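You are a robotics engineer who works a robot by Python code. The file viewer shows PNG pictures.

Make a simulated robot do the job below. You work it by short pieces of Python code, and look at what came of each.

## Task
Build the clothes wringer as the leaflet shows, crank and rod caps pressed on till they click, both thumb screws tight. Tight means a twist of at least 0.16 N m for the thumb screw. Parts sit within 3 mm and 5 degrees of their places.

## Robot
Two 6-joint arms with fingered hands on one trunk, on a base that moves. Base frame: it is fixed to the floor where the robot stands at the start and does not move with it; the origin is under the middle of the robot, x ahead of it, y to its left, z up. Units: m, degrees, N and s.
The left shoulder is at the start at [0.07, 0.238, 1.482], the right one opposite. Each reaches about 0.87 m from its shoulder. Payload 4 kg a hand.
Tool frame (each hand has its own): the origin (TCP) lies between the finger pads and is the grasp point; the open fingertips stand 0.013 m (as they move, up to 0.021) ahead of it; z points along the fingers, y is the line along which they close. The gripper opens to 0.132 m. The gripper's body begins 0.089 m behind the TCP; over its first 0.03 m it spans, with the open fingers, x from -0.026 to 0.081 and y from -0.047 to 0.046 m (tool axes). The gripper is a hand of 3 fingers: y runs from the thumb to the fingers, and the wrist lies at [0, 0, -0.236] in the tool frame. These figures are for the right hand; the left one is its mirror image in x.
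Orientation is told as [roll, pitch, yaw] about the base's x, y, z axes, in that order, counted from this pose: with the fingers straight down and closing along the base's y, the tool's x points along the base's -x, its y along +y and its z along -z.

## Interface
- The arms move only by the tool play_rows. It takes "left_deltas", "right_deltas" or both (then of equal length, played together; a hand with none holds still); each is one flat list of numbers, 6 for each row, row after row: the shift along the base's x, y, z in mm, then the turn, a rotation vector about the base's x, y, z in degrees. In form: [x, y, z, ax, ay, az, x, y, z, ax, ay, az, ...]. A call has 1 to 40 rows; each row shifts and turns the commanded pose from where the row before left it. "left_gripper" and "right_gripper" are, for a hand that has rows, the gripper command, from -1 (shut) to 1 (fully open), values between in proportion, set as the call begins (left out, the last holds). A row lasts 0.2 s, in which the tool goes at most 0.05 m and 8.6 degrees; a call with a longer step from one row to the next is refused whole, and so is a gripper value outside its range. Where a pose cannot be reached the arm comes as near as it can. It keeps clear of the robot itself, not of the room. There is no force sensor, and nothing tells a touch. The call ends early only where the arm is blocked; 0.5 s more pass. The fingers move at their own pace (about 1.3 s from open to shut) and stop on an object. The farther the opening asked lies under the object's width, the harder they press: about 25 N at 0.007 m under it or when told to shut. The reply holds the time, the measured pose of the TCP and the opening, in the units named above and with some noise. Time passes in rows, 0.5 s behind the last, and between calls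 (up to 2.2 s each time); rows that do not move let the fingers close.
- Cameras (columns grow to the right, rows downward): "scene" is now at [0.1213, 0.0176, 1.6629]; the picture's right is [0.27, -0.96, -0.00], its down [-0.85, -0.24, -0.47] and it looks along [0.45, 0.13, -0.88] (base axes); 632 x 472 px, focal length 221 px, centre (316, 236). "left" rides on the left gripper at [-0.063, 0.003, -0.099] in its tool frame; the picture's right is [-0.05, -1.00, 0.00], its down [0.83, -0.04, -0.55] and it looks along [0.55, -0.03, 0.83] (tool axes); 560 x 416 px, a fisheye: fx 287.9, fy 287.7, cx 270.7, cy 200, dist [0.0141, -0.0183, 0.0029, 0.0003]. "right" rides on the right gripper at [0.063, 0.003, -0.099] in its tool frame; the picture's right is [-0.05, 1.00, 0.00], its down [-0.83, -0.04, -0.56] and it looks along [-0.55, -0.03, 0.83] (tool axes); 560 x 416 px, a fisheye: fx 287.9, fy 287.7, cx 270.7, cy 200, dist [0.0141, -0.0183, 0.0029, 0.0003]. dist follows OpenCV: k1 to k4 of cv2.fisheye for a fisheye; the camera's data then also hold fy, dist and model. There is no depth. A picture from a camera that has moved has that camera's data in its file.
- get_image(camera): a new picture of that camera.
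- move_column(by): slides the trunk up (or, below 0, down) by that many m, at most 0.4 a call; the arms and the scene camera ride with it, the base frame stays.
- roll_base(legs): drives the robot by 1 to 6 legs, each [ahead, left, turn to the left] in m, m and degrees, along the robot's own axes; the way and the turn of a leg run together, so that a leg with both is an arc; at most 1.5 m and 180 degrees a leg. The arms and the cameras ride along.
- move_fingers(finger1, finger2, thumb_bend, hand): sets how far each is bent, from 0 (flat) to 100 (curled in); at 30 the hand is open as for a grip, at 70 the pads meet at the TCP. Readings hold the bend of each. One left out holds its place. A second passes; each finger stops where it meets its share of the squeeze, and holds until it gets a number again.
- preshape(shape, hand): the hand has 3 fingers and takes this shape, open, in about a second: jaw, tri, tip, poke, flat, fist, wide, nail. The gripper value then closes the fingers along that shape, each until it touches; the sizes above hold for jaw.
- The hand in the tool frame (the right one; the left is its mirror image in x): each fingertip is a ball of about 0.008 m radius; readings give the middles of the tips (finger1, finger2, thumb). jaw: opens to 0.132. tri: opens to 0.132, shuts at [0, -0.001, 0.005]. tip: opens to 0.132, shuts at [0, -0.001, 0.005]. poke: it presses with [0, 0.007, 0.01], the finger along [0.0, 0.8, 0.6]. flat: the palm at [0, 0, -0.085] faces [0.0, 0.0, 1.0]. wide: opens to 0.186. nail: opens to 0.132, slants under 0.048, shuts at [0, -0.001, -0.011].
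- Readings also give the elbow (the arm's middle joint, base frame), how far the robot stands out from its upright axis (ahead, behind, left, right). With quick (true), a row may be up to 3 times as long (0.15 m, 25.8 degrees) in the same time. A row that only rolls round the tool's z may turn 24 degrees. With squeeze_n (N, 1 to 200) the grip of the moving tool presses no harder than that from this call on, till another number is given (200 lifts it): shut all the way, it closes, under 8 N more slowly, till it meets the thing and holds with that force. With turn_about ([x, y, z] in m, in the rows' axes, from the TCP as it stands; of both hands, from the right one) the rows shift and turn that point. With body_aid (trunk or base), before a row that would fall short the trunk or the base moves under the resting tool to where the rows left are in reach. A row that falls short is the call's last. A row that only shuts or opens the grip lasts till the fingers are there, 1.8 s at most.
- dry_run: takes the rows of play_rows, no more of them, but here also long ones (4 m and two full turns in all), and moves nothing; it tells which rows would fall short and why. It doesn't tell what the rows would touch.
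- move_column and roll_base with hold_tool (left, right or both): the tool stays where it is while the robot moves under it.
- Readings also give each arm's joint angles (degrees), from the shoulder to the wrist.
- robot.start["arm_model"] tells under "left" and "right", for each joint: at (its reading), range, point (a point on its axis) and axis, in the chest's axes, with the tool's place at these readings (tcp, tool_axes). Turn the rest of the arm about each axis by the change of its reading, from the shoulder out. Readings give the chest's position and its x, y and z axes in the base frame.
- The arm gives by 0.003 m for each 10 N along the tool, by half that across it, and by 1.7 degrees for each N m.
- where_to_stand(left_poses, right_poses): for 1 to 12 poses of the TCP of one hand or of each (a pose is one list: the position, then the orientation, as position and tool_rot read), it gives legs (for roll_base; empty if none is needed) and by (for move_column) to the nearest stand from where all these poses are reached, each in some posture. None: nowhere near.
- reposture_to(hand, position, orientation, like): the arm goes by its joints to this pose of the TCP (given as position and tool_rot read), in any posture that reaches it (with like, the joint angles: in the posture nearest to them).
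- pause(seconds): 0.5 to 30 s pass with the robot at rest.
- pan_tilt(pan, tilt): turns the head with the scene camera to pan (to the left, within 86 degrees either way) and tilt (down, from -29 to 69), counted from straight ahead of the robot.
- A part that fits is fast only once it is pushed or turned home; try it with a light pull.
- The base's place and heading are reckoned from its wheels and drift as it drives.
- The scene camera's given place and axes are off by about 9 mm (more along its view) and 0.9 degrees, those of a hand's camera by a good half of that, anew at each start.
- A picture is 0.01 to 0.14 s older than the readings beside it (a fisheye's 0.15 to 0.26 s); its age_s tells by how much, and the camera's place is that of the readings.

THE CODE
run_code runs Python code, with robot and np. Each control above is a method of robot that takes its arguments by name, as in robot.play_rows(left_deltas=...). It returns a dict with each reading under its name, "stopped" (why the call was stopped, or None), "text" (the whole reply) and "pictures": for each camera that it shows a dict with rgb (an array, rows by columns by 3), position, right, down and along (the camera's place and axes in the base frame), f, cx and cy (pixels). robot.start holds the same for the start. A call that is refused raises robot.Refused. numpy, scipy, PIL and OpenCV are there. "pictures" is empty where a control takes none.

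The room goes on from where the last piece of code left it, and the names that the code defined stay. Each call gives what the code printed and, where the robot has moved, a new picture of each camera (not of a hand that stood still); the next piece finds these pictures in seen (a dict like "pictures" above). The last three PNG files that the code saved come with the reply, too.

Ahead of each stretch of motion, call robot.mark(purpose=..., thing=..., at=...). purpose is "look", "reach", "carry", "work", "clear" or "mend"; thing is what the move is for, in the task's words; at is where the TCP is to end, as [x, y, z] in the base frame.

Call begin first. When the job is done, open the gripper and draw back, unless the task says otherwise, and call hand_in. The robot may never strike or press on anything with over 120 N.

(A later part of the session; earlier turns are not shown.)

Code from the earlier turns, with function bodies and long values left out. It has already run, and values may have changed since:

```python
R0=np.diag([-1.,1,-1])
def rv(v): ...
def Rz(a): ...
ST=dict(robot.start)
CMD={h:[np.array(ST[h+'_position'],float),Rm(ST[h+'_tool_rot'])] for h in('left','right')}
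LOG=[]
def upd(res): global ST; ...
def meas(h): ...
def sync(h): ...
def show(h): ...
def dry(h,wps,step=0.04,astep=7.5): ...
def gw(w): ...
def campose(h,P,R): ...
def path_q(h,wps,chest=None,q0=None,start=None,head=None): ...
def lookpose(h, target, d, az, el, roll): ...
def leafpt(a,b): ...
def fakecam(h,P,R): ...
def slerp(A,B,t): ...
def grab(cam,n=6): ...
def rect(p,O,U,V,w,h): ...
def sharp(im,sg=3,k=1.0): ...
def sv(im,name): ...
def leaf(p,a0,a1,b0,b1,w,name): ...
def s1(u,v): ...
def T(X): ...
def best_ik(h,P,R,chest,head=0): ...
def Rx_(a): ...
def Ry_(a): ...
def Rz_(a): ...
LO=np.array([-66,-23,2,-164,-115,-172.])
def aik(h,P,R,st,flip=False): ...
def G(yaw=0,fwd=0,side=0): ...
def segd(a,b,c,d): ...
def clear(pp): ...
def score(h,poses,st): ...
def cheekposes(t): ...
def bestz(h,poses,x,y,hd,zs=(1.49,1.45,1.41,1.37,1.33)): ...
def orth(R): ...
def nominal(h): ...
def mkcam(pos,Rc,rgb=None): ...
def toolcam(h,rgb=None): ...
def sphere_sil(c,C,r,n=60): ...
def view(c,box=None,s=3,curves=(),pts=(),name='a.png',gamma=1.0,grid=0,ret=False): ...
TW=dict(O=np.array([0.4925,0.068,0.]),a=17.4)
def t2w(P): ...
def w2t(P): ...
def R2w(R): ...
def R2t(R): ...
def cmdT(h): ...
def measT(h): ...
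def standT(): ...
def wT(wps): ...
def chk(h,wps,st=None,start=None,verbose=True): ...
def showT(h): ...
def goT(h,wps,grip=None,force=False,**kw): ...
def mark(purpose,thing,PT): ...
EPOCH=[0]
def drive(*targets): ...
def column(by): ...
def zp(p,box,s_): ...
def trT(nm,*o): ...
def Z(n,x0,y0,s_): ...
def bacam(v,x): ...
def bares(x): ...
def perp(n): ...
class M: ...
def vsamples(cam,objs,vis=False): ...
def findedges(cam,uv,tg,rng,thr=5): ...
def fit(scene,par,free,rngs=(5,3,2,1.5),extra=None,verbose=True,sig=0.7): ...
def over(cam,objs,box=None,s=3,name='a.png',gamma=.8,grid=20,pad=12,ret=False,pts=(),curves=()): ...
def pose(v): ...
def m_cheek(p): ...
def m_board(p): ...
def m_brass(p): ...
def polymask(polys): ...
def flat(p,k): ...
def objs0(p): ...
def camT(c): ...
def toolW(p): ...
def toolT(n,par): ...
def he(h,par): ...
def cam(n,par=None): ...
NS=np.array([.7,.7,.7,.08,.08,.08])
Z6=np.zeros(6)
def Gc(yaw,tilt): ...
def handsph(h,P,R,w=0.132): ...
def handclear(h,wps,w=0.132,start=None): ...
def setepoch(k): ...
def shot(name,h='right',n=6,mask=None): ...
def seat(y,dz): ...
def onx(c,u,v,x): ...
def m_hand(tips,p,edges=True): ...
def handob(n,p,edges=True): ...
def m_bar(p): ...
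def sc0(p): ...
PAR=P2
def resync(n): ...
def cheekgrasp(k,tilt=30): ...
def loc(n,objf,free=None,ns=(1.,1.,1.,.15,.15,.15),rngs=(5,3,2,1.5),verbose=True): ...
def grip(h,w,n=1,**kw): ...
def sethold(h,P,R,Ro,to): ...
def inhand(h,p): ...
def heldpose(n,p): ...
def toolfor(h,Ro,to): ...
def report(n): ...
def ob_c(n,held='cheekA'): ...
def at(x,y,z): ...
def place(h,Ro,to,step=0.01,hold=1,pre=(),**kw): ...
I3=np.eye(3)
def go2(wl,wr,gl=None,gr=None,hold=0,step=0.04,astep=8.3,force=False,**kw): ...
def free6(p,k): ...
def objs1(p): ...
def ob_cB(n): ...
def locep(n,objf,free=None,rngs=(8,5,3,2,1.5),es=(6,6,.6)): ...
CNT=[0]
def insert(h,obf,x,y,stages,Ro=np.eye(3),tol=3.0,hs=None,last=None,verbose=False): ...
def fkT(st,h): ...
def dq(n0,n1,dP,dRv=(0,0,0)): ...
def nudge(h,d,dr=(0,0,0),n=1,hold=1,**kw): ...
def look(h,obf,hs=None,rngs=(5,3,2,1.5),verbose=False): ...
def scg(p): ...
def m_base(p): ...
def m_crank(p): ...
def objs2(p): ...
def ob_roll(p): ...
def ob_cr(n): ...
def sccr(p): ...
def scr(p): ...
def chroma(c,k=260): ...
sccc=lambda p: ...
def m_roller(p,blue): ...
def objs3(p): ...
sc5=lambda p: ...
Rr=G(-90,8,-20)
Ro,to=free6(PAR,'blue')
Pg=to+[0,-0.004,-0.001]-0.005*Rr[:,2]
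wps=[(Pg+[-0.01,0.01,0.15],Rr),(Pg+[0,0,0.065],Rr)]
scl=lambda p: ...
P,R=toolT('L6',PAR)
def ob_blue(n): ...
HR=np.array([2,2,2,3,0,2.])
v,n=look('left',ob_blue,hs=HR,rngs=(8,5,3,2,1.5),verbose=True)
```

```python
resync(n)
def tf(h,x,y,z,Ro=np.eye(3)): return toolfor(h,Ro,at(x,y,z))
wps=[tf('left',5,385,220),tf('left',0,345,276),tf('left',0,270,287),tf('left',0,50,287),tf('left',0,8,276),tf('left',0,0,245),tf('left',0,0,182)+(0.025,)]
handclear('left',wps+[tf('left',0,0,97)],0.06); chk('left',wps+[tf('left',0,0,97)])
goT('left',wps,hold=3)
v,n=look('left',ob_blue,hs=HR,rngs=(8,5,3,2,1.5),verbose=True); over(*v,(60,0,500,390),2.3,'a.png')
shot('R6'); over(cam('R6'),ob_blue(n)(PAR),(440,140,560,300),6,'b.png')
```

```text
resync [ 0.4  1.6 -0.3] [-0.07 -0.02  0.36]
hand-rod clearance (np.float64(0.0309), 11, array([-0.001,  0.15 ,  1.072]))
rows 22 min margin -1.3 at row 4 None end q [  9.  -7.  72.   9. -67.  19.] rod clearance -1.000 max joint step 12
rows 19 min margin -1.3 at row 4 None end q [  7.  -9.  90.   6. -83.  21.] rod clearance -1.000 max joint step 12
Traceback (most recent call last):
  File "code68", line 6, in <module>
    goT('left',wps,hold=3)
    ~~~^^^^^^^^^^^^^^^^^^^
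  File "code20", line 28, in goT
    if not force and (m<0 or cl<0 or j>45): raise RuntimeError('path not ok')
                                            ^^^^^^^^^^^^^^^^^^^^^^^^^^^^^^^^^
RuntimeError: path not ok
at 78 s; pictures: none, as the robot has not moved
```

```python
st=standT()
for x in(0,20,40):
  for y in(385,350,320,290,250):
    print(x,y,[(z,round(float(aik('left',*tf('left',x,y,z),st)[1]))) for z in(170,200,230,255,275,287)])
```

```text
0 385 [(170, 26), (200, 18), (230, 9), (255, -1), (275, -4), (287, -5)]
0 350 [(170, 30), (200, 23), (230, 15), (255, 5), (275, -2), (287, -3)]
0 320 [(170, 34), (200, 28), (230, 21), (255, 14), (275, 6), (287, -1)]
0 290 [(170, 39), (200, 34), (230, 28), (255, 22), (275, 17), (287, 13)]
0 250 [(170, 44), (200, 41), (230, 37), (255, 33), (275, 29), (287, 27)]
20 385 [(170, 28), (200, 22), (230, 15), (255, 7), (275, -1), (287, -2)]
20 350 [(170, 32), (200, 27), (230, 20), (255, 14), (275, 6), (287, 0)]
20 320 [(170, 36), (200, 31), (230, 25), (255, 20), (275, 15), (287, 11)]
20 290 [(170, 40), (200, 36), (230, 31), (255, 27), (275, 22), (287, 20)]
20 250 [(170, 43), (200, 40), (230, 39), (255, 36), (275, 33), (287, 31)]
40 385 [(170, 31), (200, 26), (230, 20), (255, 14), (275, 8), (287, 3)]
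40 350 [(170, 34), (200, 30), (230, 24), (255, 19), (275, 15), (287, 11)]
40 320 [(170, 38), (200, 34), (230, 29), (255, 25), (275, 21), (287, 18)]
40 290 [(170, 42), (200, 38), (230, 34), (255, 30), (275, 27), (287, 25)]
40 250 [(170, 42), (200, 39), (230, 37), (255, 35), (275, 34), (287, 33)]
at 78 s; pictures: none, as the robot has not moved
```

```python
wps=[tf('left',20,388,205),tf('left',22,355,259),tf('left',18,315,279),tf('left',6,265,287),tf('left',0,50,287),tf('left',0,8,276),tf('left',0,0,245),tf('left',0,0,182)+(0.025,)]
handclear('left',wps+[tf('left',0,0,97)],0.06); chk('left',wps+[tf('left',0,0,97)])
goT('left',wps,hold=3)
v,n=look('left',ob_blue,hs=HR,rngs=(8,5,3,2,1.5),verbose=True); over(*v,(60,0,500,390),2.3,'a.png')
shot('R6'); over(cam('R6'),ob_blue(n)(PAR),(440,140,560,300),6,'b.png')
```

```text
hand-rod clearance (np.float64(0.0306), 11, array([0.002, 0.148, 1.072]))
rows 24 min margin 11.9 at row 4 [-20.  68.  97.  81. -58.  21.] end q [  9.  -7.  72.   9. -67.  19.] rod clearance 0.064 max joint step 11
rows 21 min margin 11.9 at row 4 [-20.  68.  97.  81. -58.  21.] end q [  7.  -9.  90.   6. -83.  21.] rod clearance 0.135 max joint step 11
left T pos [-0.0001  0.0053  1.056 ] err mm [ 0.8  7.6 88.9] deg [ 0.2  0.1 -0.3] w 0.0422 bend [58.0, 57.0, 57.0] q [7.7, -9.6, 0.0, 105.7, 5.4, -99.4, 22.1] t 82.6
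edges n:median px ['569:0.24']
   n_i12 [-1.07 -3.24  1.66 -0.26 -0.17 -0.07] +- [0.18 0.34 0.24 0.07 0.05 0.02]
   hd_left [ 0.36 -0.03 -0.8  -1.94  0.   -0.15] +- [0.07 2.   0.31 0.3  0.   0.07]
held at mm [ -0.84   4.96 272.03] rot [-0.67 -0.02 -0.28]
    i12 slip [ 0.1 -0.  -0.5 -0.6  0.   0.1] tool-cmd [-1.   5.  90.6]
at 83 s; pictures: scene, left, a.png, b.png
```

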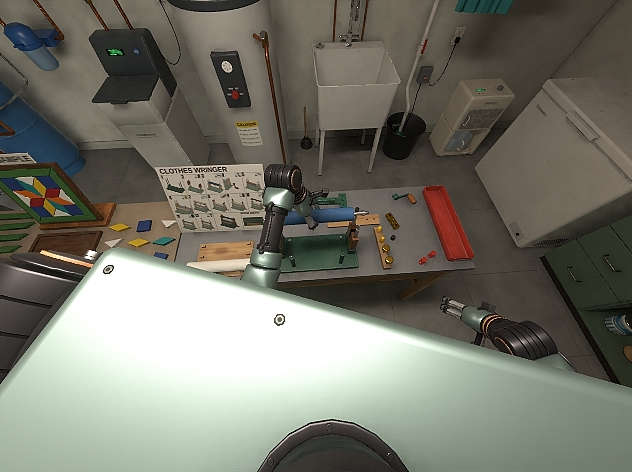

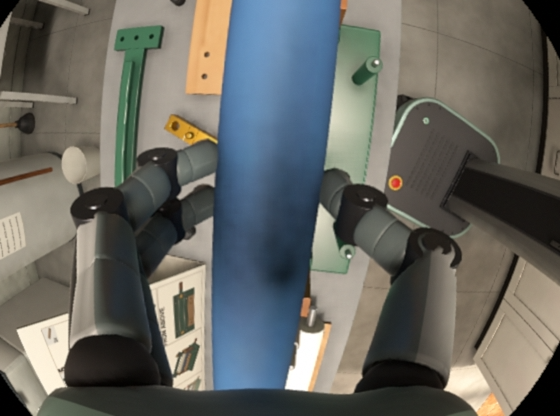

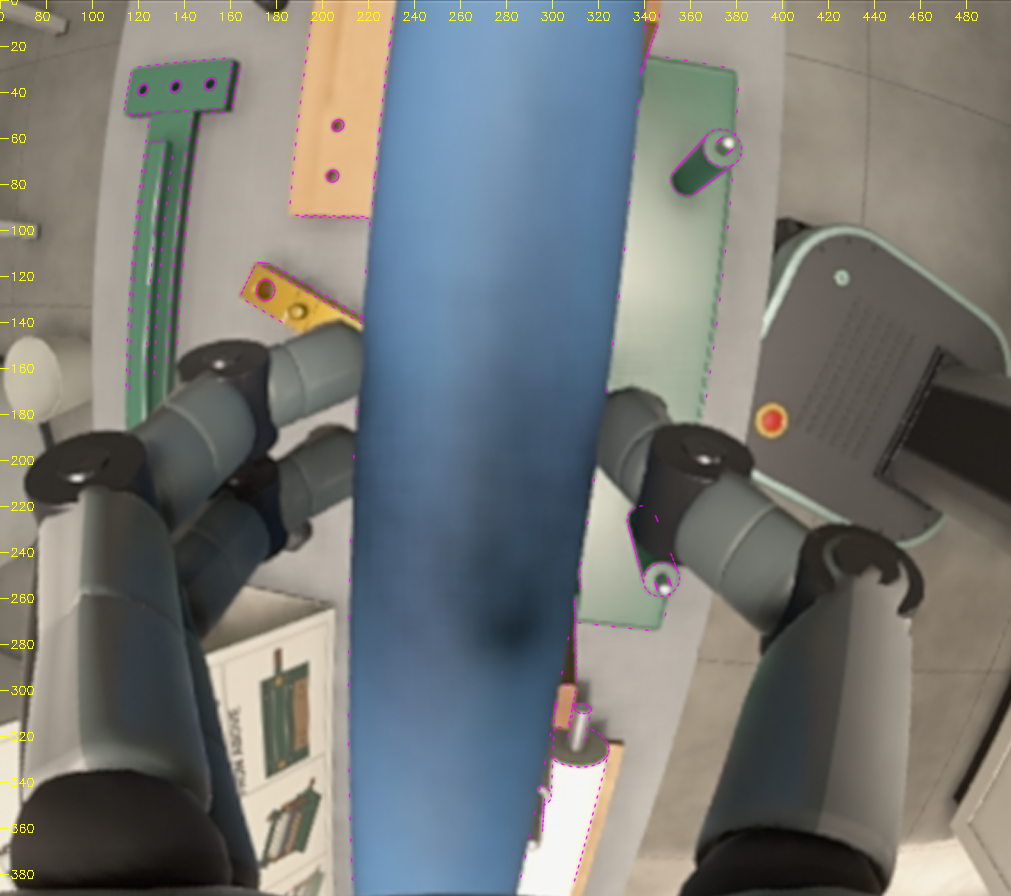

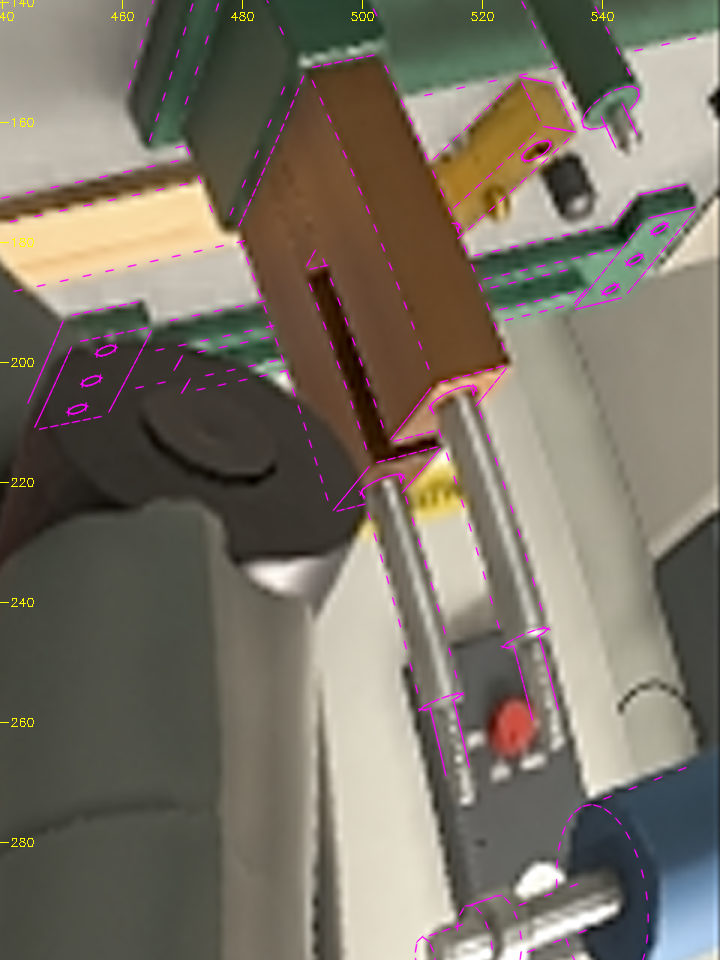

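```python
for x in LOG[-4:]: print(x['text'][:700]); print('--')
```

```text
taken
--
time: 82.6
left_position: [0.4878, 0.0683, 1.056]
left_tool_rot: [7.9, -18.7, -72.9]
left_grip_width: 0.0422
left_shape: jaw
left_bend: [58.0, 57.0, 57.0]
left_fingertips: [[-0.0119, 0.0282, 0.0046], [0.0119, 0.0296, 0.0056], [-0.0008, -0.03, 0.0029]]
left_joint angles: [7.7, -9.6, 0.0, 105.7, 5.4, -99.4, 22.1]
left_elbow: [0.1271, 0.1322, 1.1844]
left hand out of reach, approached as far as the arm can: row 18 (row 18: the arm would meet the robot's body; short by 0.024 m and 0.0 degrees)
right_position: [0.3038, -0.42, 1.002]
right_tool_rot: [0.0, -27.7, -2.6]
right_grip_width: 0.0546
right_shape: jaw
right_bend: [54.0, 54.0, 53.0]
right_fingertips: [[0.0119, 0.0352, 0.0051], [-0.0126, 0.0
--
taken
--
taken
--
at 83 s; pictures: none, as the robot has not moved
```

```python
r0=robot.dry_run(left_deltas=[0,0,0,0,0,0]); print(r0['text']); P,R=meas('left'); print([P+R@t for t in np.array(ST['left_fingertips'])])
P,R=toolT(n,PAR); CMD['left']=[t2w(P),R2w(R)]
hd=standT()[2]
for sh in(0,0.03,0.05,0.07,0.09):
    d=Rz(hd)@[0,sh,0]; w_=[(tf('left',0,0,z)[0]+d,tf('left',0,0,z)[1]) for z in(272,182,97)]
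    print(sh,dry('left',wT(w_))['text'][:0]); chk('left',w_)
```

```text
every row is in reach
left fingertips at the last pose, as now bent (base frame): [[0.519, 0.064, 1.057], [0.513, 0.086, 1.05], [0.462, 0.056, 1.048]]
[array([0.5185, 0.0657, 1.0592]), array([0.5134, 0.0875, 1.0508]), array([0.4607, 0.0568, 1.0496])]
7 left hand would fall short: row 1 (row 1: the arm would meet the robot's body; short by 0.004 m and 1.0 degrees; another posture of the arm reaches the last pose; with body_aid the robot looks for a place from which the rows are in reach)
left fingertips at the last pose, as now bent (base frame): [[0.521, 0.059, 0.882], [0.515, 0.081, 0.875], [0.464, 0.052, 0.873]]
0 
rows 7 min margin 11.6 at row 0 [ 10. -11. 103.   3. -99.  22.] end q [  9.  -7.  72.   8. -67.  19.] rod clearance 0.066 max joint step 7
7 every row is in reach
left fingertips at the last pose, as now bent (base frame): [[0.522, 0.089, 0.882], [0.516, 0.111, 0.875], [0.465, 0.082, 0.873]]
0.03 
rows 7 min margin 15.8 at row 0 [ 10.  -5. 104.   9. -99.  24.] end q [  9.  -3.  73.  12. -68.  18.] rod clearance 0.049 max joint step 7
8 every row is in reach
left fingertips at the last pose, as now bent (base frame): [[0.523, 0.109, 0.882], [0.517, 0.131, 0.875], [0.466, 0.102, 0.873]]
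0.05 
rows 8 min margin 15.8 at row 1 [ 10.  -1. 104.  13. -99.  25.] end q [  9.  -1.  73.  15. -68.  17.] rod clearance 0.041 max joint step 7
8 every row is in reach
left fingertips at the last pose, as now bent (base frame): [[0.524, 0.129, 0.882], [0.518, 0.151, 0.875], [0.467, 0.122, 0.873]]
0.07 
rows 8 min margin 15.8 at row 0 [  9.  -3. 104.  11. -99.  24.] end q [  9.   2.  73.  17. -68.  16.] rod clearance 0.037 max joint step 7
9 every row is in reach
left fingertips at the last pose, as now bent (base frame): [[0.524, 0.149, 0.882], [0.519, 0.171, 0.875], [0.467, 0.142, 0.873]]
0.09 
rows 9 min margin 15.9 at row 0 [  9.  -4. 104.  11. -99.  24.] end q [  9.   5.  73.  20. -69.  15.] rod clearance 0.038 max joint step 7
at 83 s; pictures: scene
```

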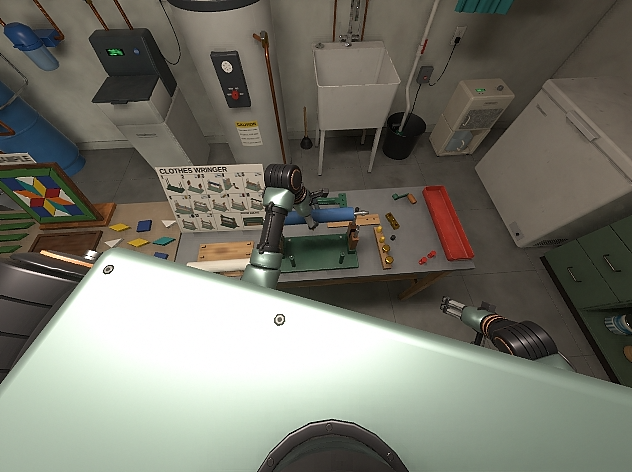

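```python
LO[1]=-9.
def play(h,rows,grip=None,**kw):
    res=None
    for i in range(0,len(rows),40):
        ch=rows[i:i+40]; a={h+'_deltas':[float(x) for r_ in ch for x in r_]}
        if np.abs(np.array(ch)).sum()>8 and 'turn_about' not in kw:
            t=robot.dry_run(**a)['text']
            if not t.startswith('every row is in reach'): raise RuntimeError(t)
        if grip is not None: a[h+'_gripper']=float(grip)
        res=upd(robot.play_rows(**a,**kw))
        for r_ in ch:
            CMD[h][0]=CMD[h][0]+np.array(r_[:3])/1000; CMD[h][1]=rv(r_[3:])@CMD[h][1]
        odd=[l_ for l_ in res['text'].split('\n') if not any(l_.startswith(k) for k in('time','left_','right_','trunk travel','robot x','stands out','chest','head pan'))]
        if res.get('stopped') or odd: print('NOTE',res.get('stopped'),odd)
        if res.get('stopped') or 'out of reach' in res['text']: sync(h); raise RuntimeError('call ended early')
    return res
def drive(*targets,hold=None):
    x,y,hd=ST['robot x, y, heading']; x0,y0,h0=x,y,hd; legs=[]
    for (tx,ty,th) in targets:
        D=Rz(-hd)@(t2w([tx,ty,0])-[x,y,0]); a=th+TW['a']-hd; ar=np.radians(a)
        v=Rz(-a/2)@D*((ar/2)/np.sin(ar/2) if abs(ar)>1e-6 else 1)
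        legs.append([float(v[0]),float(v[1]),float(a)]); x,y=t2w([tx,ty,0])[:2]; hd+=a
    res=upd(robot.roll_base(legs=legs,**({'hold_tool':hold} if hold else {}))); EPOCH[0]+=1
    x1,y1,h1=ST['robot x, y, heading']
    for h in CMD:
        if h!=hold: CMD[h]=[Rz(h1-h0)@(CMD[h][0]-[x0,y0,0])+[x1,y1,0],Rz(h1-h0)@CMD[h][1]]
    print([l_ for l_ in res['text'].split('\n') if not any(l_.startswith(k) for k in('time','left_','right_','trunk travel','robot x','stands out','chest','head pan'))])
    print('legs',np.round(legs,3),'stand',np.round(standT(),4)); showT('left'); showT('right'); return res
st=standT(); d=Rz(st[2])@[0,-0.045,0]
drive((st[0]+d[0],st[1]+d[1],st[2]),hold='left')
shot('L7','left'); v=locep('L7',ob_blue('L7'),dict(hd_left=HR)); report('L7'); resync('L7')
goT('left',[tf('left',0,0,250),tf('left',0,0,182)],step=0.025,hold=3)
v,n=look('left',ob_blue,hs=HR,verbose=True)
shot('R6'); over(cam('R6'),ob_blue(n)(PAR),(440,120,560,280),6,'b.png')
```

```text
[]
legs [[-0.    -0.045  0.   ]] stand [ -0.5303   0.008  -19.4693   1.492 ]
left T pos [0.0006 0.0053 1.0569] err mm [ 2.5  2.7 -0.8] deg [0.3 0.2 0. ] w 0.0422 bend [58.0, 57.0, 57.0] q [7.9, 0.2, 0.0, 106.2, 15.1, -99.7, 24.9] t 84.3
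right T pos [-0.3345 -0.4475  1.002 ] err mm [-4.8 -0.   0.9] deg [-0.   0.1 -0.1] w 0.0546 bend [54.0, 54.0, 53.0] q [-42.4, 50.0, 0.0, 126.1, 19.4, -50.9, -54.0] t 84.3
edges n:median px ['567:0.26']
   n_L7 [-0.02 -0.05  0.22  0.09 -0.07 -0.  ] +- [0.79 0.79 0.25 0.07 0.05 0.12]
   ep4 [-1.37 -2.97 -0.01] +- [0.82 0.86 0.12]
   hd_left [ 0.3  -0.02 -0.75 -2.09  0.   -0.06] +- [0.07 2.   0.35 0.33 0.   0.07]
held at mm [ -0.86   5.47 271.66] rot [-0.41  0.11 -0.2 ]
resync [ 0.3  3.7 -0.4] [0.35 0.24 0.01]
rows 3 min margin 6.9 at row 0 [  8.  -2. 102.  12. -96.  23.] end q [  6.  -2.  91.  12. -84.  21.] rod clearance 0.136 max joint step 6
NOTE None ["left joints allow a turn about the tool's z of: [190.0, -150.0]"]
left T pos [ 0.0004 -0.0026  0.9669] err mm [ 1.4 -0.2 -0.7] deg [ 0.   0.2 -0.2] w 0.0421 bend [58.0, 57.0, 57.0] q [5.6, -0.9, 0.0, 92.6, 13.5, -84.6, 20.7] t 86.3
edges n:median px ['553:0.21']
   n_i13 [-0.52  1.45  0.45  0.02 -0.03  0.04] +- [0.11 0.19 0.17 0.06 0.04 0.02]
   hd_left [ 0.22 -0.04 -1.07 -1.97  0.    0.06] +- [0.07 2.   0.32 0.3  0.   0.07]
held at mm [  0.55   1.71 182.02] rot [ 0.19  0.21 -0.03]
    i13 slip [-0.1 -0.  -0.3  0.1  0.   0.1] tool-cmd [0.6 1.7 0.3]
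at 86 s; pictures: scene, right, left, b.png
```

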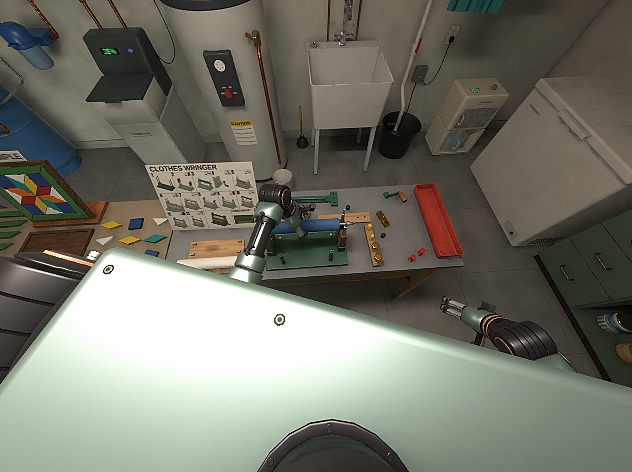

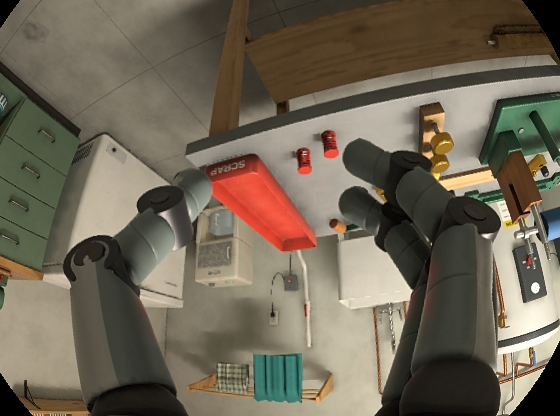

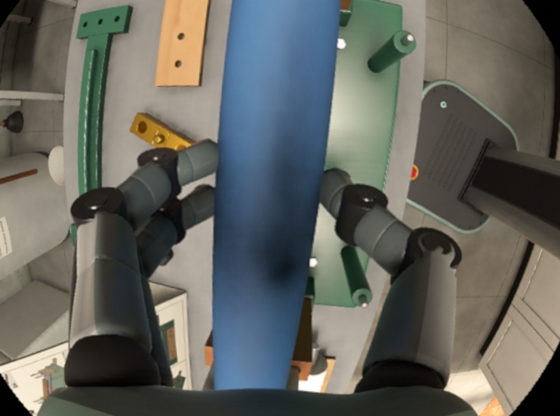

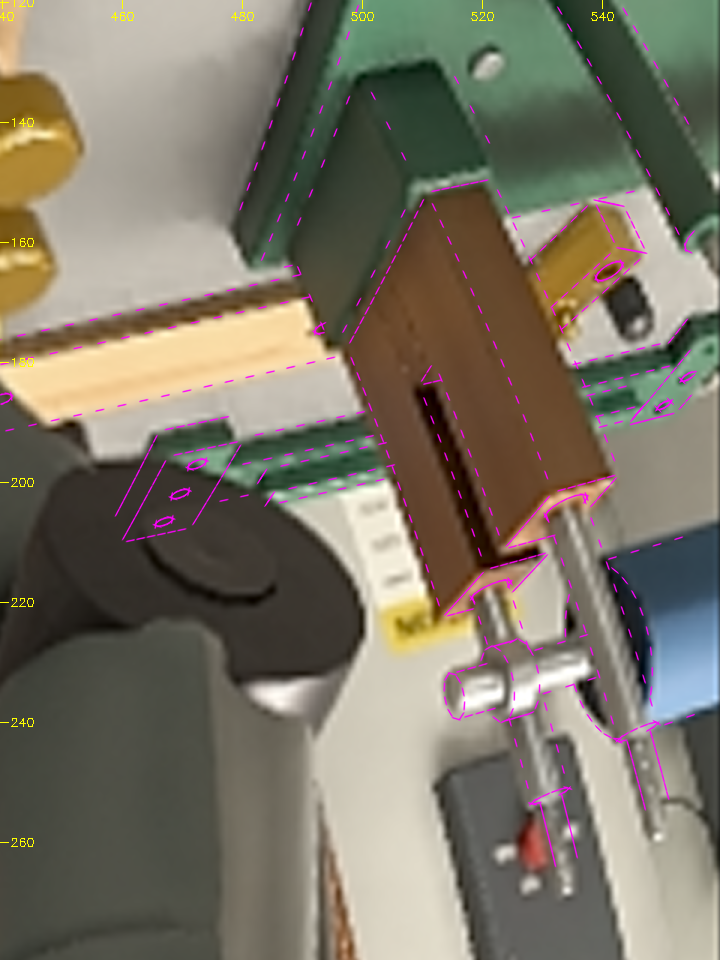

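```python
def both(nl,nr,obf,h,hs,rngs=(4,3,2,1.5),verbose=True):
    held=nl if h=='left' else nr
    scn=lambda p:[(cam(k,p),obf(held)(p)+[handob(k,p,False)]) for k in(nl,nr)]
    ns=(np.array([1.5,1.5,1.5,.15,.15,.2]),Z6)
    PAR.update(fit(scn,PAR,{'n_'+nl:ns,'n_'+nr:ns,'hd_'+h:hs},rngs,verbose=verbose)); report(held); return scn(PAR)
sc=both(n,'R6',ob_blue,'left',HR); over(*sc[1],(490,180,560,260),11,'b.png')
```

```text
edges n:median px ['553:0.21', '613:0.19']
   n_i13 [-0.57  1.43  0.34  0.03 -0.05  0.04] +- [0.11 0.19 0.16 0.06 0.04 0.02]
   n_R6 [ 1.66  2.08 -1.04  0.02  0.    0.15] +- [0.5  0.56 0.4  0.04 0.04 0.07]
   hd_left [ 0.21  2.26 -1.55 -1.36  0.    0.09] +- [0.07 0.41 0.29 0.15 0.   0.07]
held at mm [  0.5    4.02 181.53] rot [ 0.81  0.19 -0.01]
at 86 s; pictures: b.png
```

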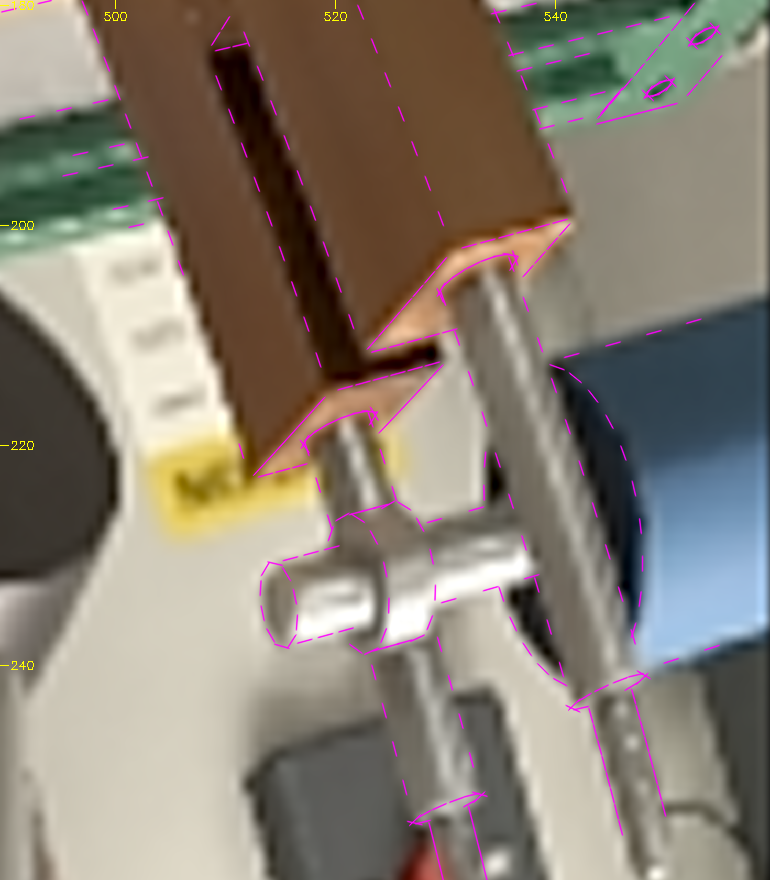

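```python
def look2(h,obf,hs,**kw):
    CNT[0]+=1; nl='l%d'%CNT[0]; nr='r%d'%CNT[0]; shot(nl,'left'); shot(nr,'right'); old=PAR['hd_'+h].copy(); n=nl if h=='left' else nr
    sc=both(nl,nr,obf,h,hs,verbose=False,**kw); print('   ',n,'slip',np.round(PAR['hd_'+h]-old,1),'tool-cmd',np.round((toolT(n,PAR)[0]-cmdT(h)[0])*1000,1)); return sc,n
resync(n)
goT('left',[tf('left',0,0,178),tf('left',0,0,160)],step=0.009,hold=2)
sc,n=look2('left',ob_blue,HR); Ro,to=heldpose(n,PAR)
if abs(to[1])<0.0025 and abs(to[0])<.002:
    resync(n); goT('left',[tf('left',0,0,157),tf('left',0,0,138)],step=0.007,hold=2)
    sc,n=look2('left',ob_blue,HR)
over(*sc[1],(470,160,560,260),9,'b.png')
```

```text
resync [0.1 1.8 0.2] [ 0.01  0.2  -0.16]
rows 2 min margin 7.4 at row 0 [  6.  -2.  91.  13. -83.  21.] end q [  6.  -2.  87.  14. -80.  20.] rod clearance 0.117 max joint step 3
NOTE None ["left joints allow a turn about the tool's z of: [190.0, -150.0]"]
left T pos [ 0.0002 -0.009   0.945 ] err mm [ 1.1 -4.3 -1.3] deg [-0.1 -0.  -0.1] w 0.0421 bend [58.0, 57.0, 57.0] q [5.6, -1.2, 0.0, 88.5, 14.1, -80.1, 19.7] t 87.5
held at mm [  1.22  -1.25 159.63] rot [0.03 0.03 0.04]
    l14 slip [ 0.   0.4 -0.1  0.1  0.   0. ] tool-cmd [ 1.2 -1.6 -0.2]
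resync [ 1.6 -1.2 -0.2] [-0.08  0.   -0.  ]
rows 2 min margin 7.5 at row 0 [  6.  -2.  87.  14. -79.  20.] end q [  7.  -1.  83.  14. -76.  19.] rod clearance 0.098 max joint step 4
NOTE None ["left joints allow a turn about the tool's z of: [190.0, -150.0]"]
left T pos [-0.0029 -0.0058  0.9228] err mm [-1.9 -0.7 -1.7] deg [-0.  -0.   0.1] w 0.042 bend [58.0, 57.0, 57.0] q [5.4, -1.0, 0.0, 84.6, 14.5, -76.1, 18.7] t 88.8
held at mm [ -0.75   0.2  137.42] rot [-0.3   0.03  0.14]
    l15 slip [ 0.  -0.1  0.3 -0.4  0.   0.1] tool-cmd [-0.8  0.3 -0.8]
at 89 s; pictures: scene, left, b.png
```

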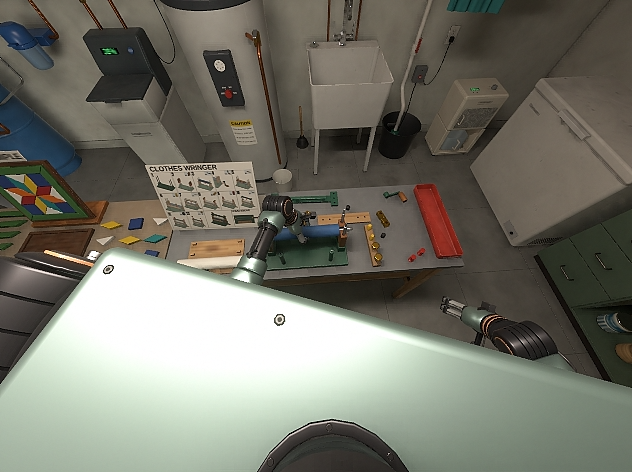

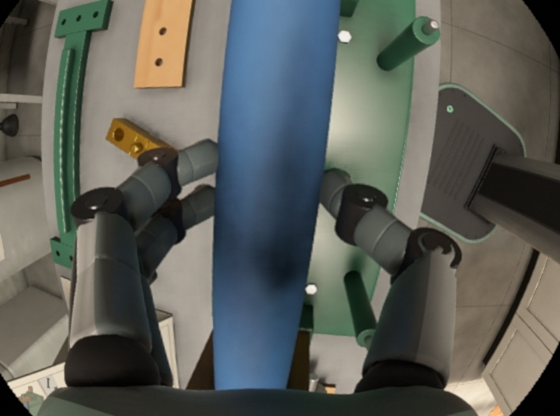

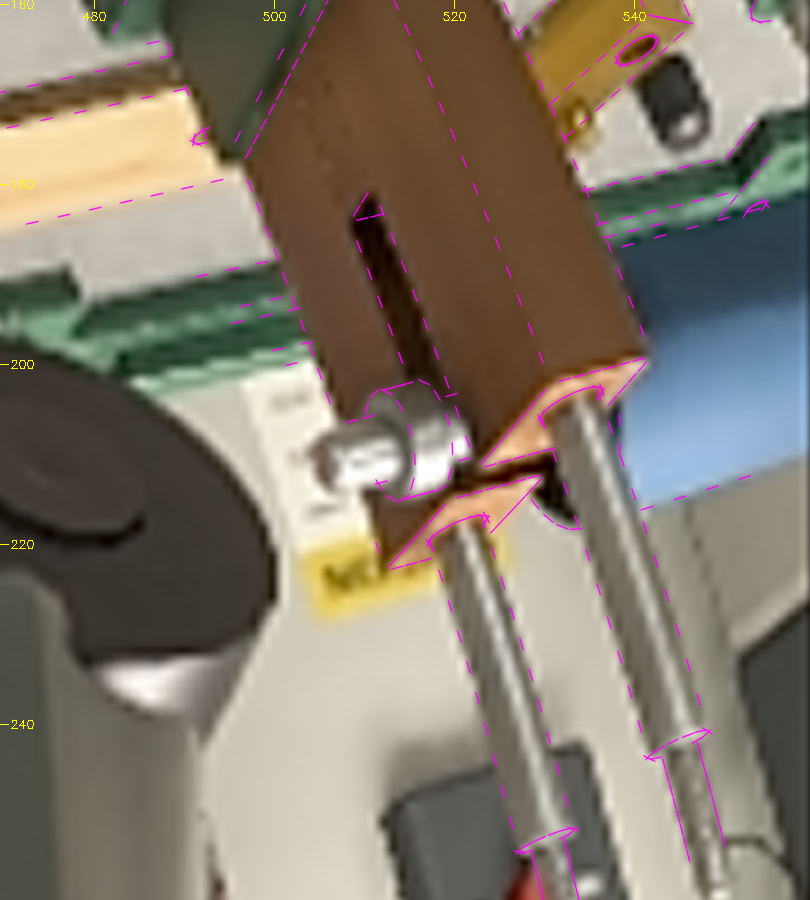

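```python
_play=play
def odd(res): return [l_ for l_ in res['text'].split('\n') if 'joints allow' not in l_ and not any(l_.startswith(k) for k in('time','left_','right_','trunk travel','robot x','stands out','chest','head pan'))]
def play(h,rows,grip=None,**kw):
    res=None
    for i in range(0,len(rows),40):
        ch=rows[i:i+40]; a={h+'_deltas':[float(x) for r_ in ch for x in r_]}
        if np.abs(np.array(ch)).sum()>8 and 'turn_about' not in kw:
            t=robot.dry_run(**a)['text']
            if not t.startswith('every row is in reach'): raise RuntimeError(t)
        if grip is not None: a[h+'_gripper']=float(grip)
        res=upd(robot.play_rows(**a,**kw))
        for r_ in ch:
            CMD[h][0]=CMD[h][0]+np.array(r_[:3])/1000; CMD[h][1]=rv(r_[3:])@CMD[h][1]
        if res.get('stopped') or odd(res): print('NOTE',res.get('stopped'),odd(res))
        if res.get('stopped') or 'out of reach' in res['text']: sync(h); raise RuntimeError('call ended early')
    return res
resync(n); goT('left',[tf('left',0,0,105)+(.012,),tf('left',0,0,97)+(.005,)],hold=2)
sc,n=look2('left',ob_blue,HR); over(*sc[1],(470,150,560,250),9,'b.png')
```

```text
resync [-0.8  0.  -0.8] [0.05 0.04 0.09]
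rows 5 min margin 7.5 at row 0 [  7.  -1.  81.  14. -74.  18.] end q [  8.  -1.  74.  14. -68.  17.] rod clearance 0.067 max joint step 3
left T pos [-0.0008 -0.0052  0.885 ] err mm [ 0.2 -0.1  1.8] deg [ 0.1 -0.4  0. ] w 0.0421 bend [58.0, 57.0, 57.0] q [6.7, -1.0, 0.0, 76.2, 14.5, -69.1, 16.8] t 90.4
held at mm [ -0.4    0.19 100.17] rot [ 0.66 -0.47  0.14]
    l16 slip [-0.1 -0.5 -0.1  0.5  0.   0. ] tool-cmd [-0.4  0.7  3.3]
at 90 s; pictures: scene, left, b.png
```

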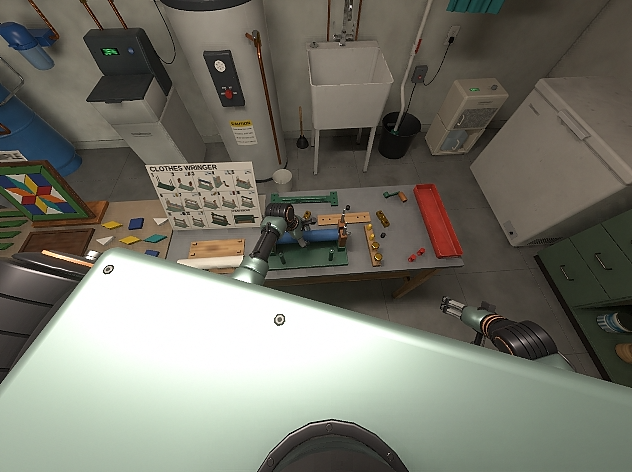

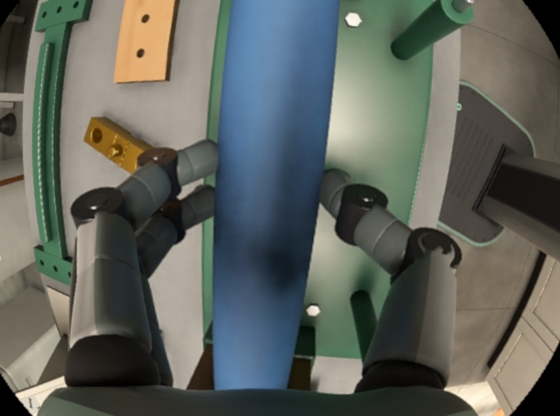

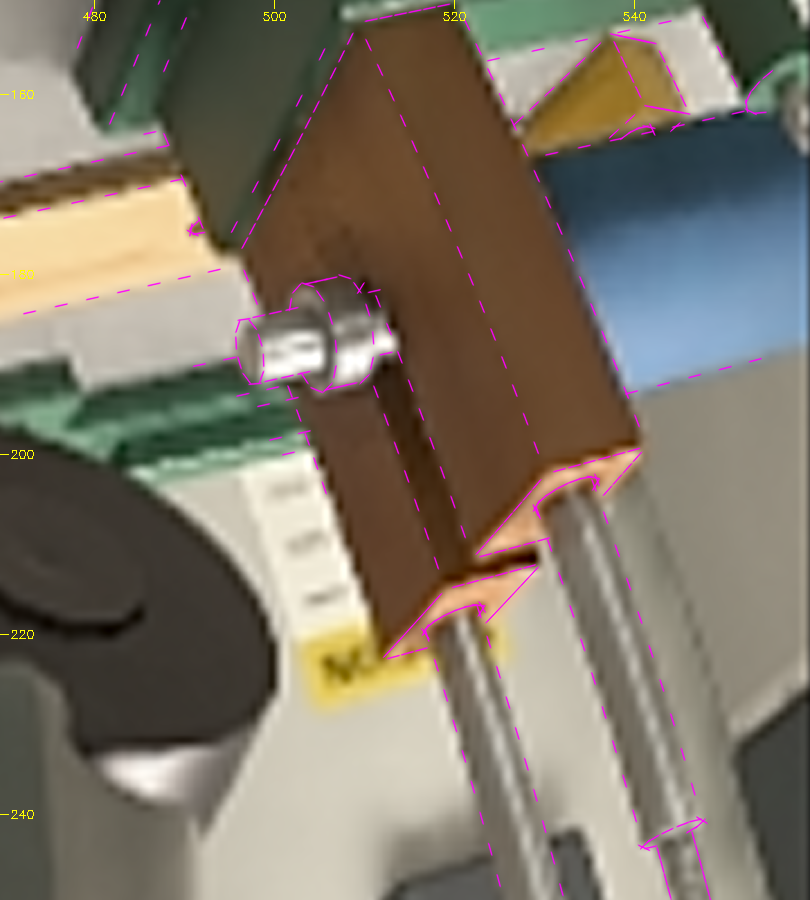

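```python
P_,R_c=cmdT('left')
mark('clear','blue roller',(-0.07,0.17,1.09))
grip('left',0.075)
PAR['blue']=np.array([0,0,99.,0,0,0]); shot('L8','left'); shot('R8')
scn=lambda p:[(cam(k,p),objs3(p)+[handob(k,p,False)]) for k in('L8','R8')]; ns=(np.array([1.5,1.5,1.5,.15,.15,.2]),Z6)
PAR.update(fit(scn,PAR,{'n_L8':ns,'n_R8':ns,'blue':np.array([1,2,2,1,0,.5])},(4,3,2,1.5)))
wps=[(P_+[-0.005,0,0.09],R_c),((-0.05,0.04,1.06),R_c),((-0.08,0.17,1.10),R_c)]
handclear('left',wps,0.075); goT('left',wps)
def crankgrasp(Ro,to,phi=6,tilt=15):
    R=Ro@Rz(phi)@rv([tilt,0,0])@Rz(90)@R0
    c=np.array([20.7,-8.7,0])/1000+Rz(phi)@[-0.0207,0,0]
    return to+Ro@c-0.005*R[:,2],R
Ro,to=free6(PAR,'crankp'); Ro=Rz(PAR['crankp'][5])
LO[1]=-7.
for tilt in(12,20):
  Pk,Rk=crankgrasp(Ro,to,6,tilt); Ps,Rs=crankgrasp(I3,at(0,-175,98.5),6,tilt)
  pk=[(Pk,Rk),(Pk+[0,0,.06],Rk)]; ps=[(Ps,Rs),(Ps+[0,-.05,.03],Rs)]
  b=[]
  for x in(-.52,-.48,-.44,-.40):
    for y in np.arange(-.35,.11,.05):
        for hd in(10,20,30,40):
            m1,z1=bestz('right',pk,x,y,hd); m2,z2=bestz('right',ps,x,y,hd); m3=max(min(score('right',pk+ps,(x,y,hd,z)),99) for z in(1.49,1.45,1.41,1.37))
            b.append((round(float(m3),1),round(float(min(m1,m2)),1),x,round(float(y),2),hd,z1,z2))
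  print(tilt,*sorted(b)[-8:],sep='\n')
```

```text
left T pos [-0.0017 -0.0067  0.8838] err mm [-0.7 -1.6  0.6] deg [ 0.1 -0.4  0. ] w 0.0731 bend [48.0, 48.0, 48.0] q [6.8, -1.2, 0.0, 75.8, 14.3, -68.8, 16.8] t 91.7
tips [[-0.0118, 0.0462, 0.005], [0.0122, 0.0451, 0.0048], [0.0005, -0.0462, 0.0042]]
edges n:median px ['440:0.23', '514:0.18']
   n_L8 [ 0.37  0.79  0.01  0.06 -0.07  0.02] +- [0.09 0.1  0.2  0.05 0.05 0.02]
   n_R8 [ 2.87  0.88 -0.52  0.05 -0.07  0.13] +- [0.55 0.68 0.54 0.05 0.06 0.08]
   blue [-0.28 -0.09 99.99  0.56  0.    0.12] +- [0.11 0.49 0.33 0.16 0.   0.08]
hand-rod clearance (np.float64(0.0527), 5, array([-0.068,  0.118,  1.084]))
rows 10 min margin 6.8 at row 2 [  6.  -2.  93.  13. -85.  21.] end q [-21.  62. 129.  60. -70.  53.] rod clearance 0.090 max joint step 22
left T pos [-0.0817  0.1699  1.1008] err mm [-1.7 -0.1  0.8] deg [-0.3 -0.3  0. ] w 0.0732 bend [48.0, 48.0, 48.0] q [-25.1, 69.4, 0.0, 129.9, 62.3, -62.7, 56.6] t 95.0
12
(19.7, 15.7, -0.4, -0.1, 30, 1.45, 1.49)
(19.8, 13.2, -0.44, -0.1, 30, 1.41, 1.49)
(20.2, 11.8, -0.44, -0.15, 40, 1.45, 1.49)
(20.6, 17.3, -0.48, -0.25, 40, 1.41, 1.49)
(21.4, 15.6, -0.44, -0.15, 30, 1.41, 1.49)
(22.4, 19.4, -0.44, -0.2, 40, 1.45, 1.49)
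(22.8, 16.6, -0.48, -0.2, 40, 1.41, 1.49)
(23.0, 10.6, -0.4, -0.15, 40, 1.49, 1.49)
20
(22.9, 11.6, -0.44, -0.25, 40, 1.49, 1.49)
(22.9, 12.0, -0.44, -0.15, 30, 1.45, 1.49)
(25.3, 23.1, -0.4, -0.2, 40, 1.49, 1.49)
(26.1, 9.1, -0.48, -0.15, 30, 1.41, 1.49)
(26.2, 21.8, -0.48, -0.2, 40, 1.41, 1.49)
(26.4, 9.1, -0.52, -0.25, 40, 1.41, 1.49)
(26.7, 12.8, -0.48, -0.25, 40, 1.45, 1.49)
(27.0, 23.8, -0.44, -0.2, 40, 1.45, 1.49)
at 95 s; pictures: scene, left
```

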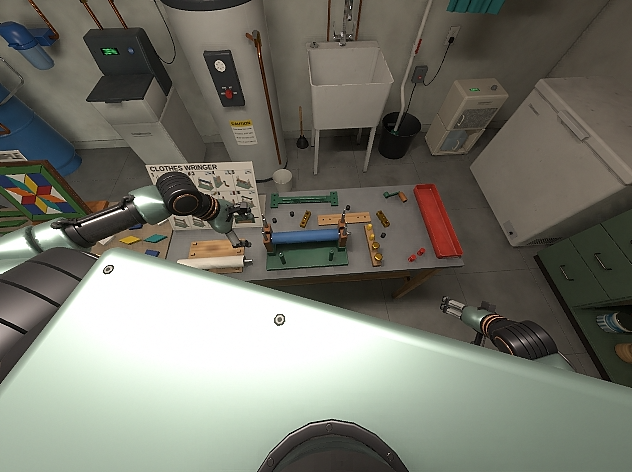

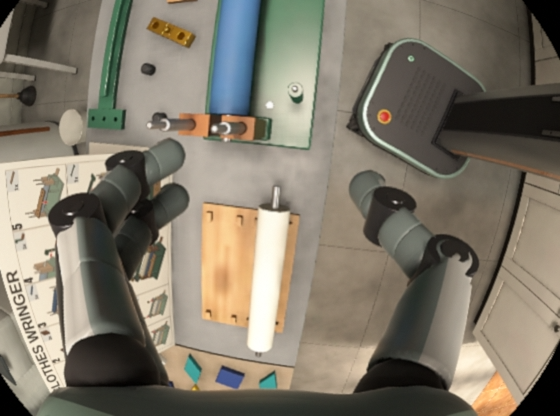

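```python
shot('L9','left'); v=loc('L9',objs3,dict(blue=np.array([1,2,2,1,0,.5])))
Ro,to=free6(PAR,'crankp'); Ro=Rz(PAR['crankp'][5]); Pk,Rk=crankgrasp(Ro,to,6,18)
mark('reach','crank',Pk)
drive((-0.44,-0.20,40))
shot('R9'); v=locep('R9',objs3,rngs=(12,8,5,3,2,1.5),es=(10,10,1)); over(*v,(0,0,560,330),2.5)
```

```text
edges n:median px ['762:0.31']
   n_L9 [0.59 0.7  1.85 0.06 0.   0.11] +- [0.22 0.16 0.3  0.04 0.05 0.03]
   blue [ -0.86   1.54 100.44   0.22   0.     0.01] +- [0.48 0.27 1.62 0.62 0.   0.27]
[]
legs [[ 0.056 -0.228 59.483]] stand [-0.4411 -0.1997 40.2171  1.492 ]
left T pos [-0.36    0.2763  1.1013] err mm [-4.3  2.8  1.3] deg [ 0.1 -0.4 -0.1] w 0.0732 bend [48.0, 48.0, 48.0] q [-25.1, 69.4, 0.0, 129.9, 62.3, -62.8, 56.6] t 98.2
right T pos [ 0.046  -0.2584  1.0029] err mm [-7.2 -2.   1.8] deg [ 0.   0.1 -0. ] w 0.0546 bend [54.0, 54.0, 53.0] q [-42.3, 49.9, 0.0, 125.9, 19.5, -51.0, -54.2] t 98.2
edges n:median px ['1047:0.28']
   n_R9 [ 0.01  0.03 -0.65 -0.01  0.17  0.01] +- [0.8  0.8  0.09 0.02 0.02 0.12]
   ep5 [1.37 5.25 0.68] +- [0.96 0.81 0.12]
at 98 s; pictures: scene, right, left, a.png
```

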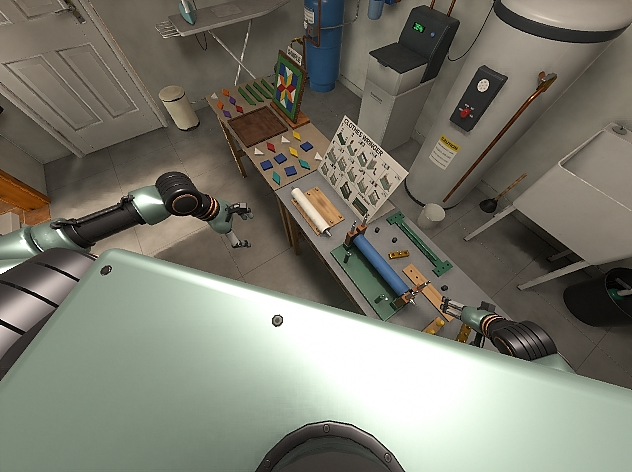

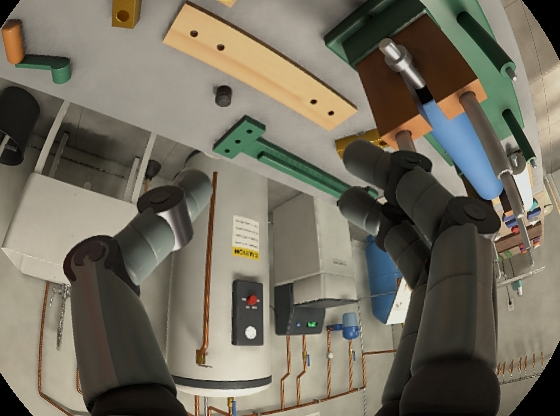

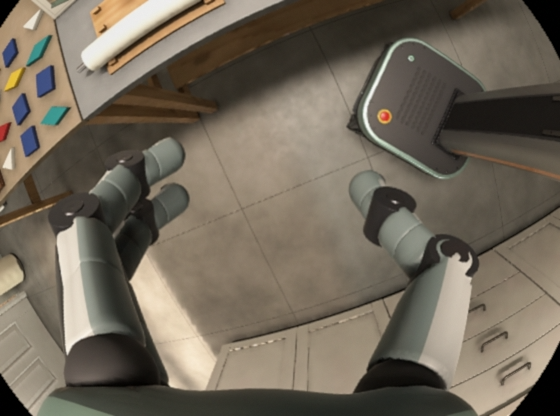

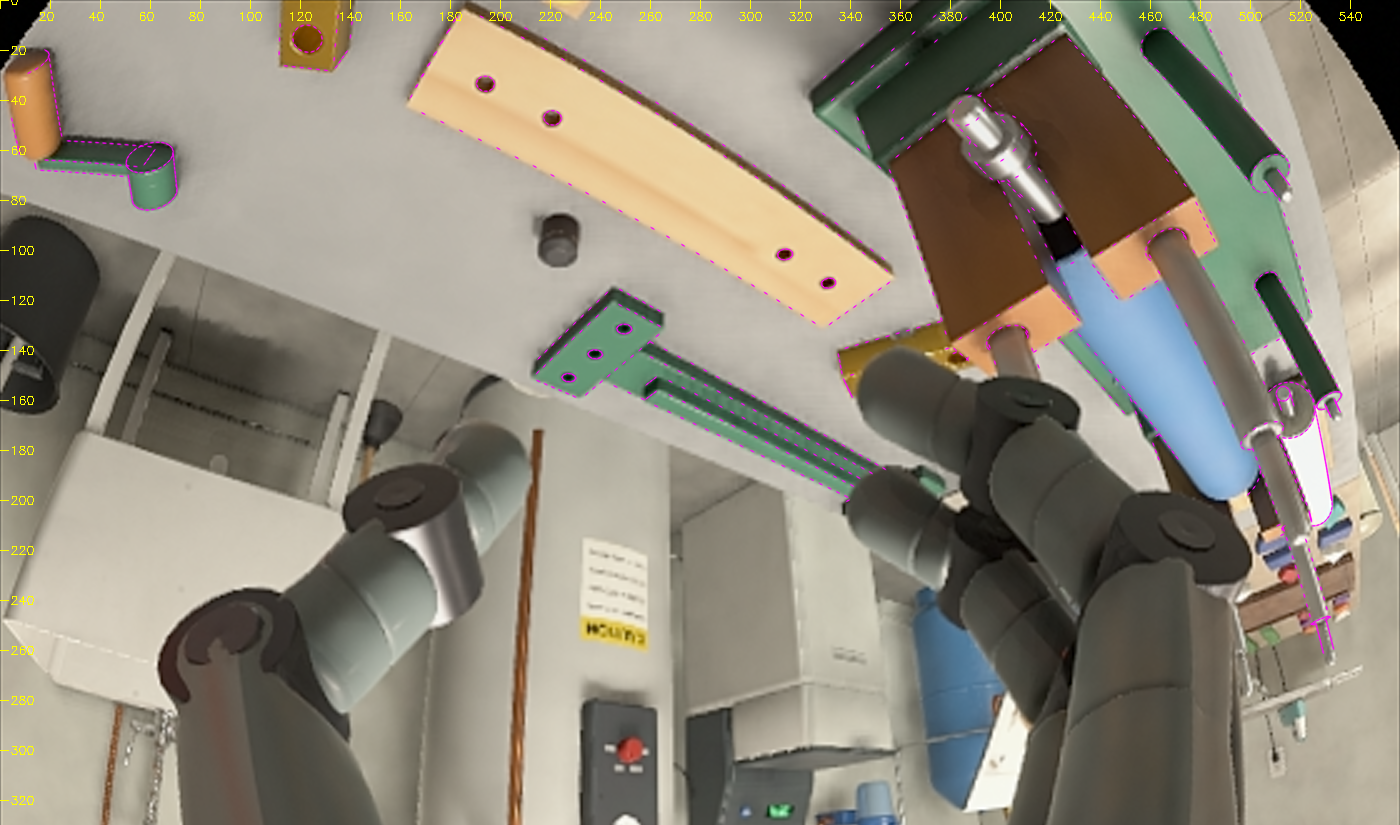

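```python
resync('R9')
def crankgrasp(Ro,to,phi=9,tilt=16):
    R=Ro@Rz(phi)@rv([tilt,0,0])@Rz(90)@R0
    c=np.array([20.7,-6.0,1.5])/1000+Rz(phi)@[-0.0207,0,0]
    return to+Ro@c-0.005*R[:,2],R
Ro,to=free6(PAR,'crankp'); Ro=Rz(PAR['crankp'][5]); to[2]=PAR['zt']/1000+0.0123; Pk,Rk=crankgrasp(Ro,to)
st=standT(); print(st,aik('right',Pk,Rk,(st[0],st[1],st[2],st[3]-.05))[:2])
wps=[((0.17,-0.37,0.96),Rk),(Pk+[0,0,0.095],Rk)]
handclear('right',wps,0.05); goT('right',wps,grip=gw(0.042))
column(-0.05)
```

```text
resync [-5.6 -3.9  0.6] [-0.08  0.14 -0.03]
(np.float64(-0.4373190597372509), np.float64(-0.19962539734212975), np.float64(40.896800840796075), 1.4920000000000002) (array([  -0.1901,   40.9006,   49.2449,   54.0973,  -44.7912, -106.4543]), np.float64(27.244932741265963))
hand-rod clearance (np.float64(0.0558), 9, array([ 0.061, -0.262,  0.998]))
rows 8 min margin 17.1 at row 3 [-36.  63. 105.  43. -46. -55.] end q [ -8.  47.  63.  56. -49. -96.] rod clearance 0.216 max joint step 13
right T pos [ 0.2486 -0.4179  0.8959] err mm [-1.6  0.1  1.1] deg [ 0.2 -0.1  0.1] w 0.0419 bend [57.0, 57.0, 57.0] q [-10.2, 48.3, 0.0, 65.3, 56.3, -48.0, -95.1] t 101.0
column -0.05 -0.049999999999999996
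left T pos [-0.3615  0.276   1.0525] err mm [-4.   1.5  2.5] deg [ 0.2 -0.3 -0.1] w 0.0732 bend [48.0, 48.0, 48.0] q [-25.1, 69.4, 0.0, 129.9, 62.3, -62.8, 56.6] t 102.2
right T pos [ 0.2503 -0.4167  0.8469] err mm [0.1 1.2 2.1] deg [ 0.2 -0.1  0.1] w 0.0419 bend [57.0, 57.0, 57.0] q [-10.1, 48.2, 0.0, 65.1, 56.3, -48.0, -95.2] t 102.2
at 102 s; pictures: scene, right, left
```

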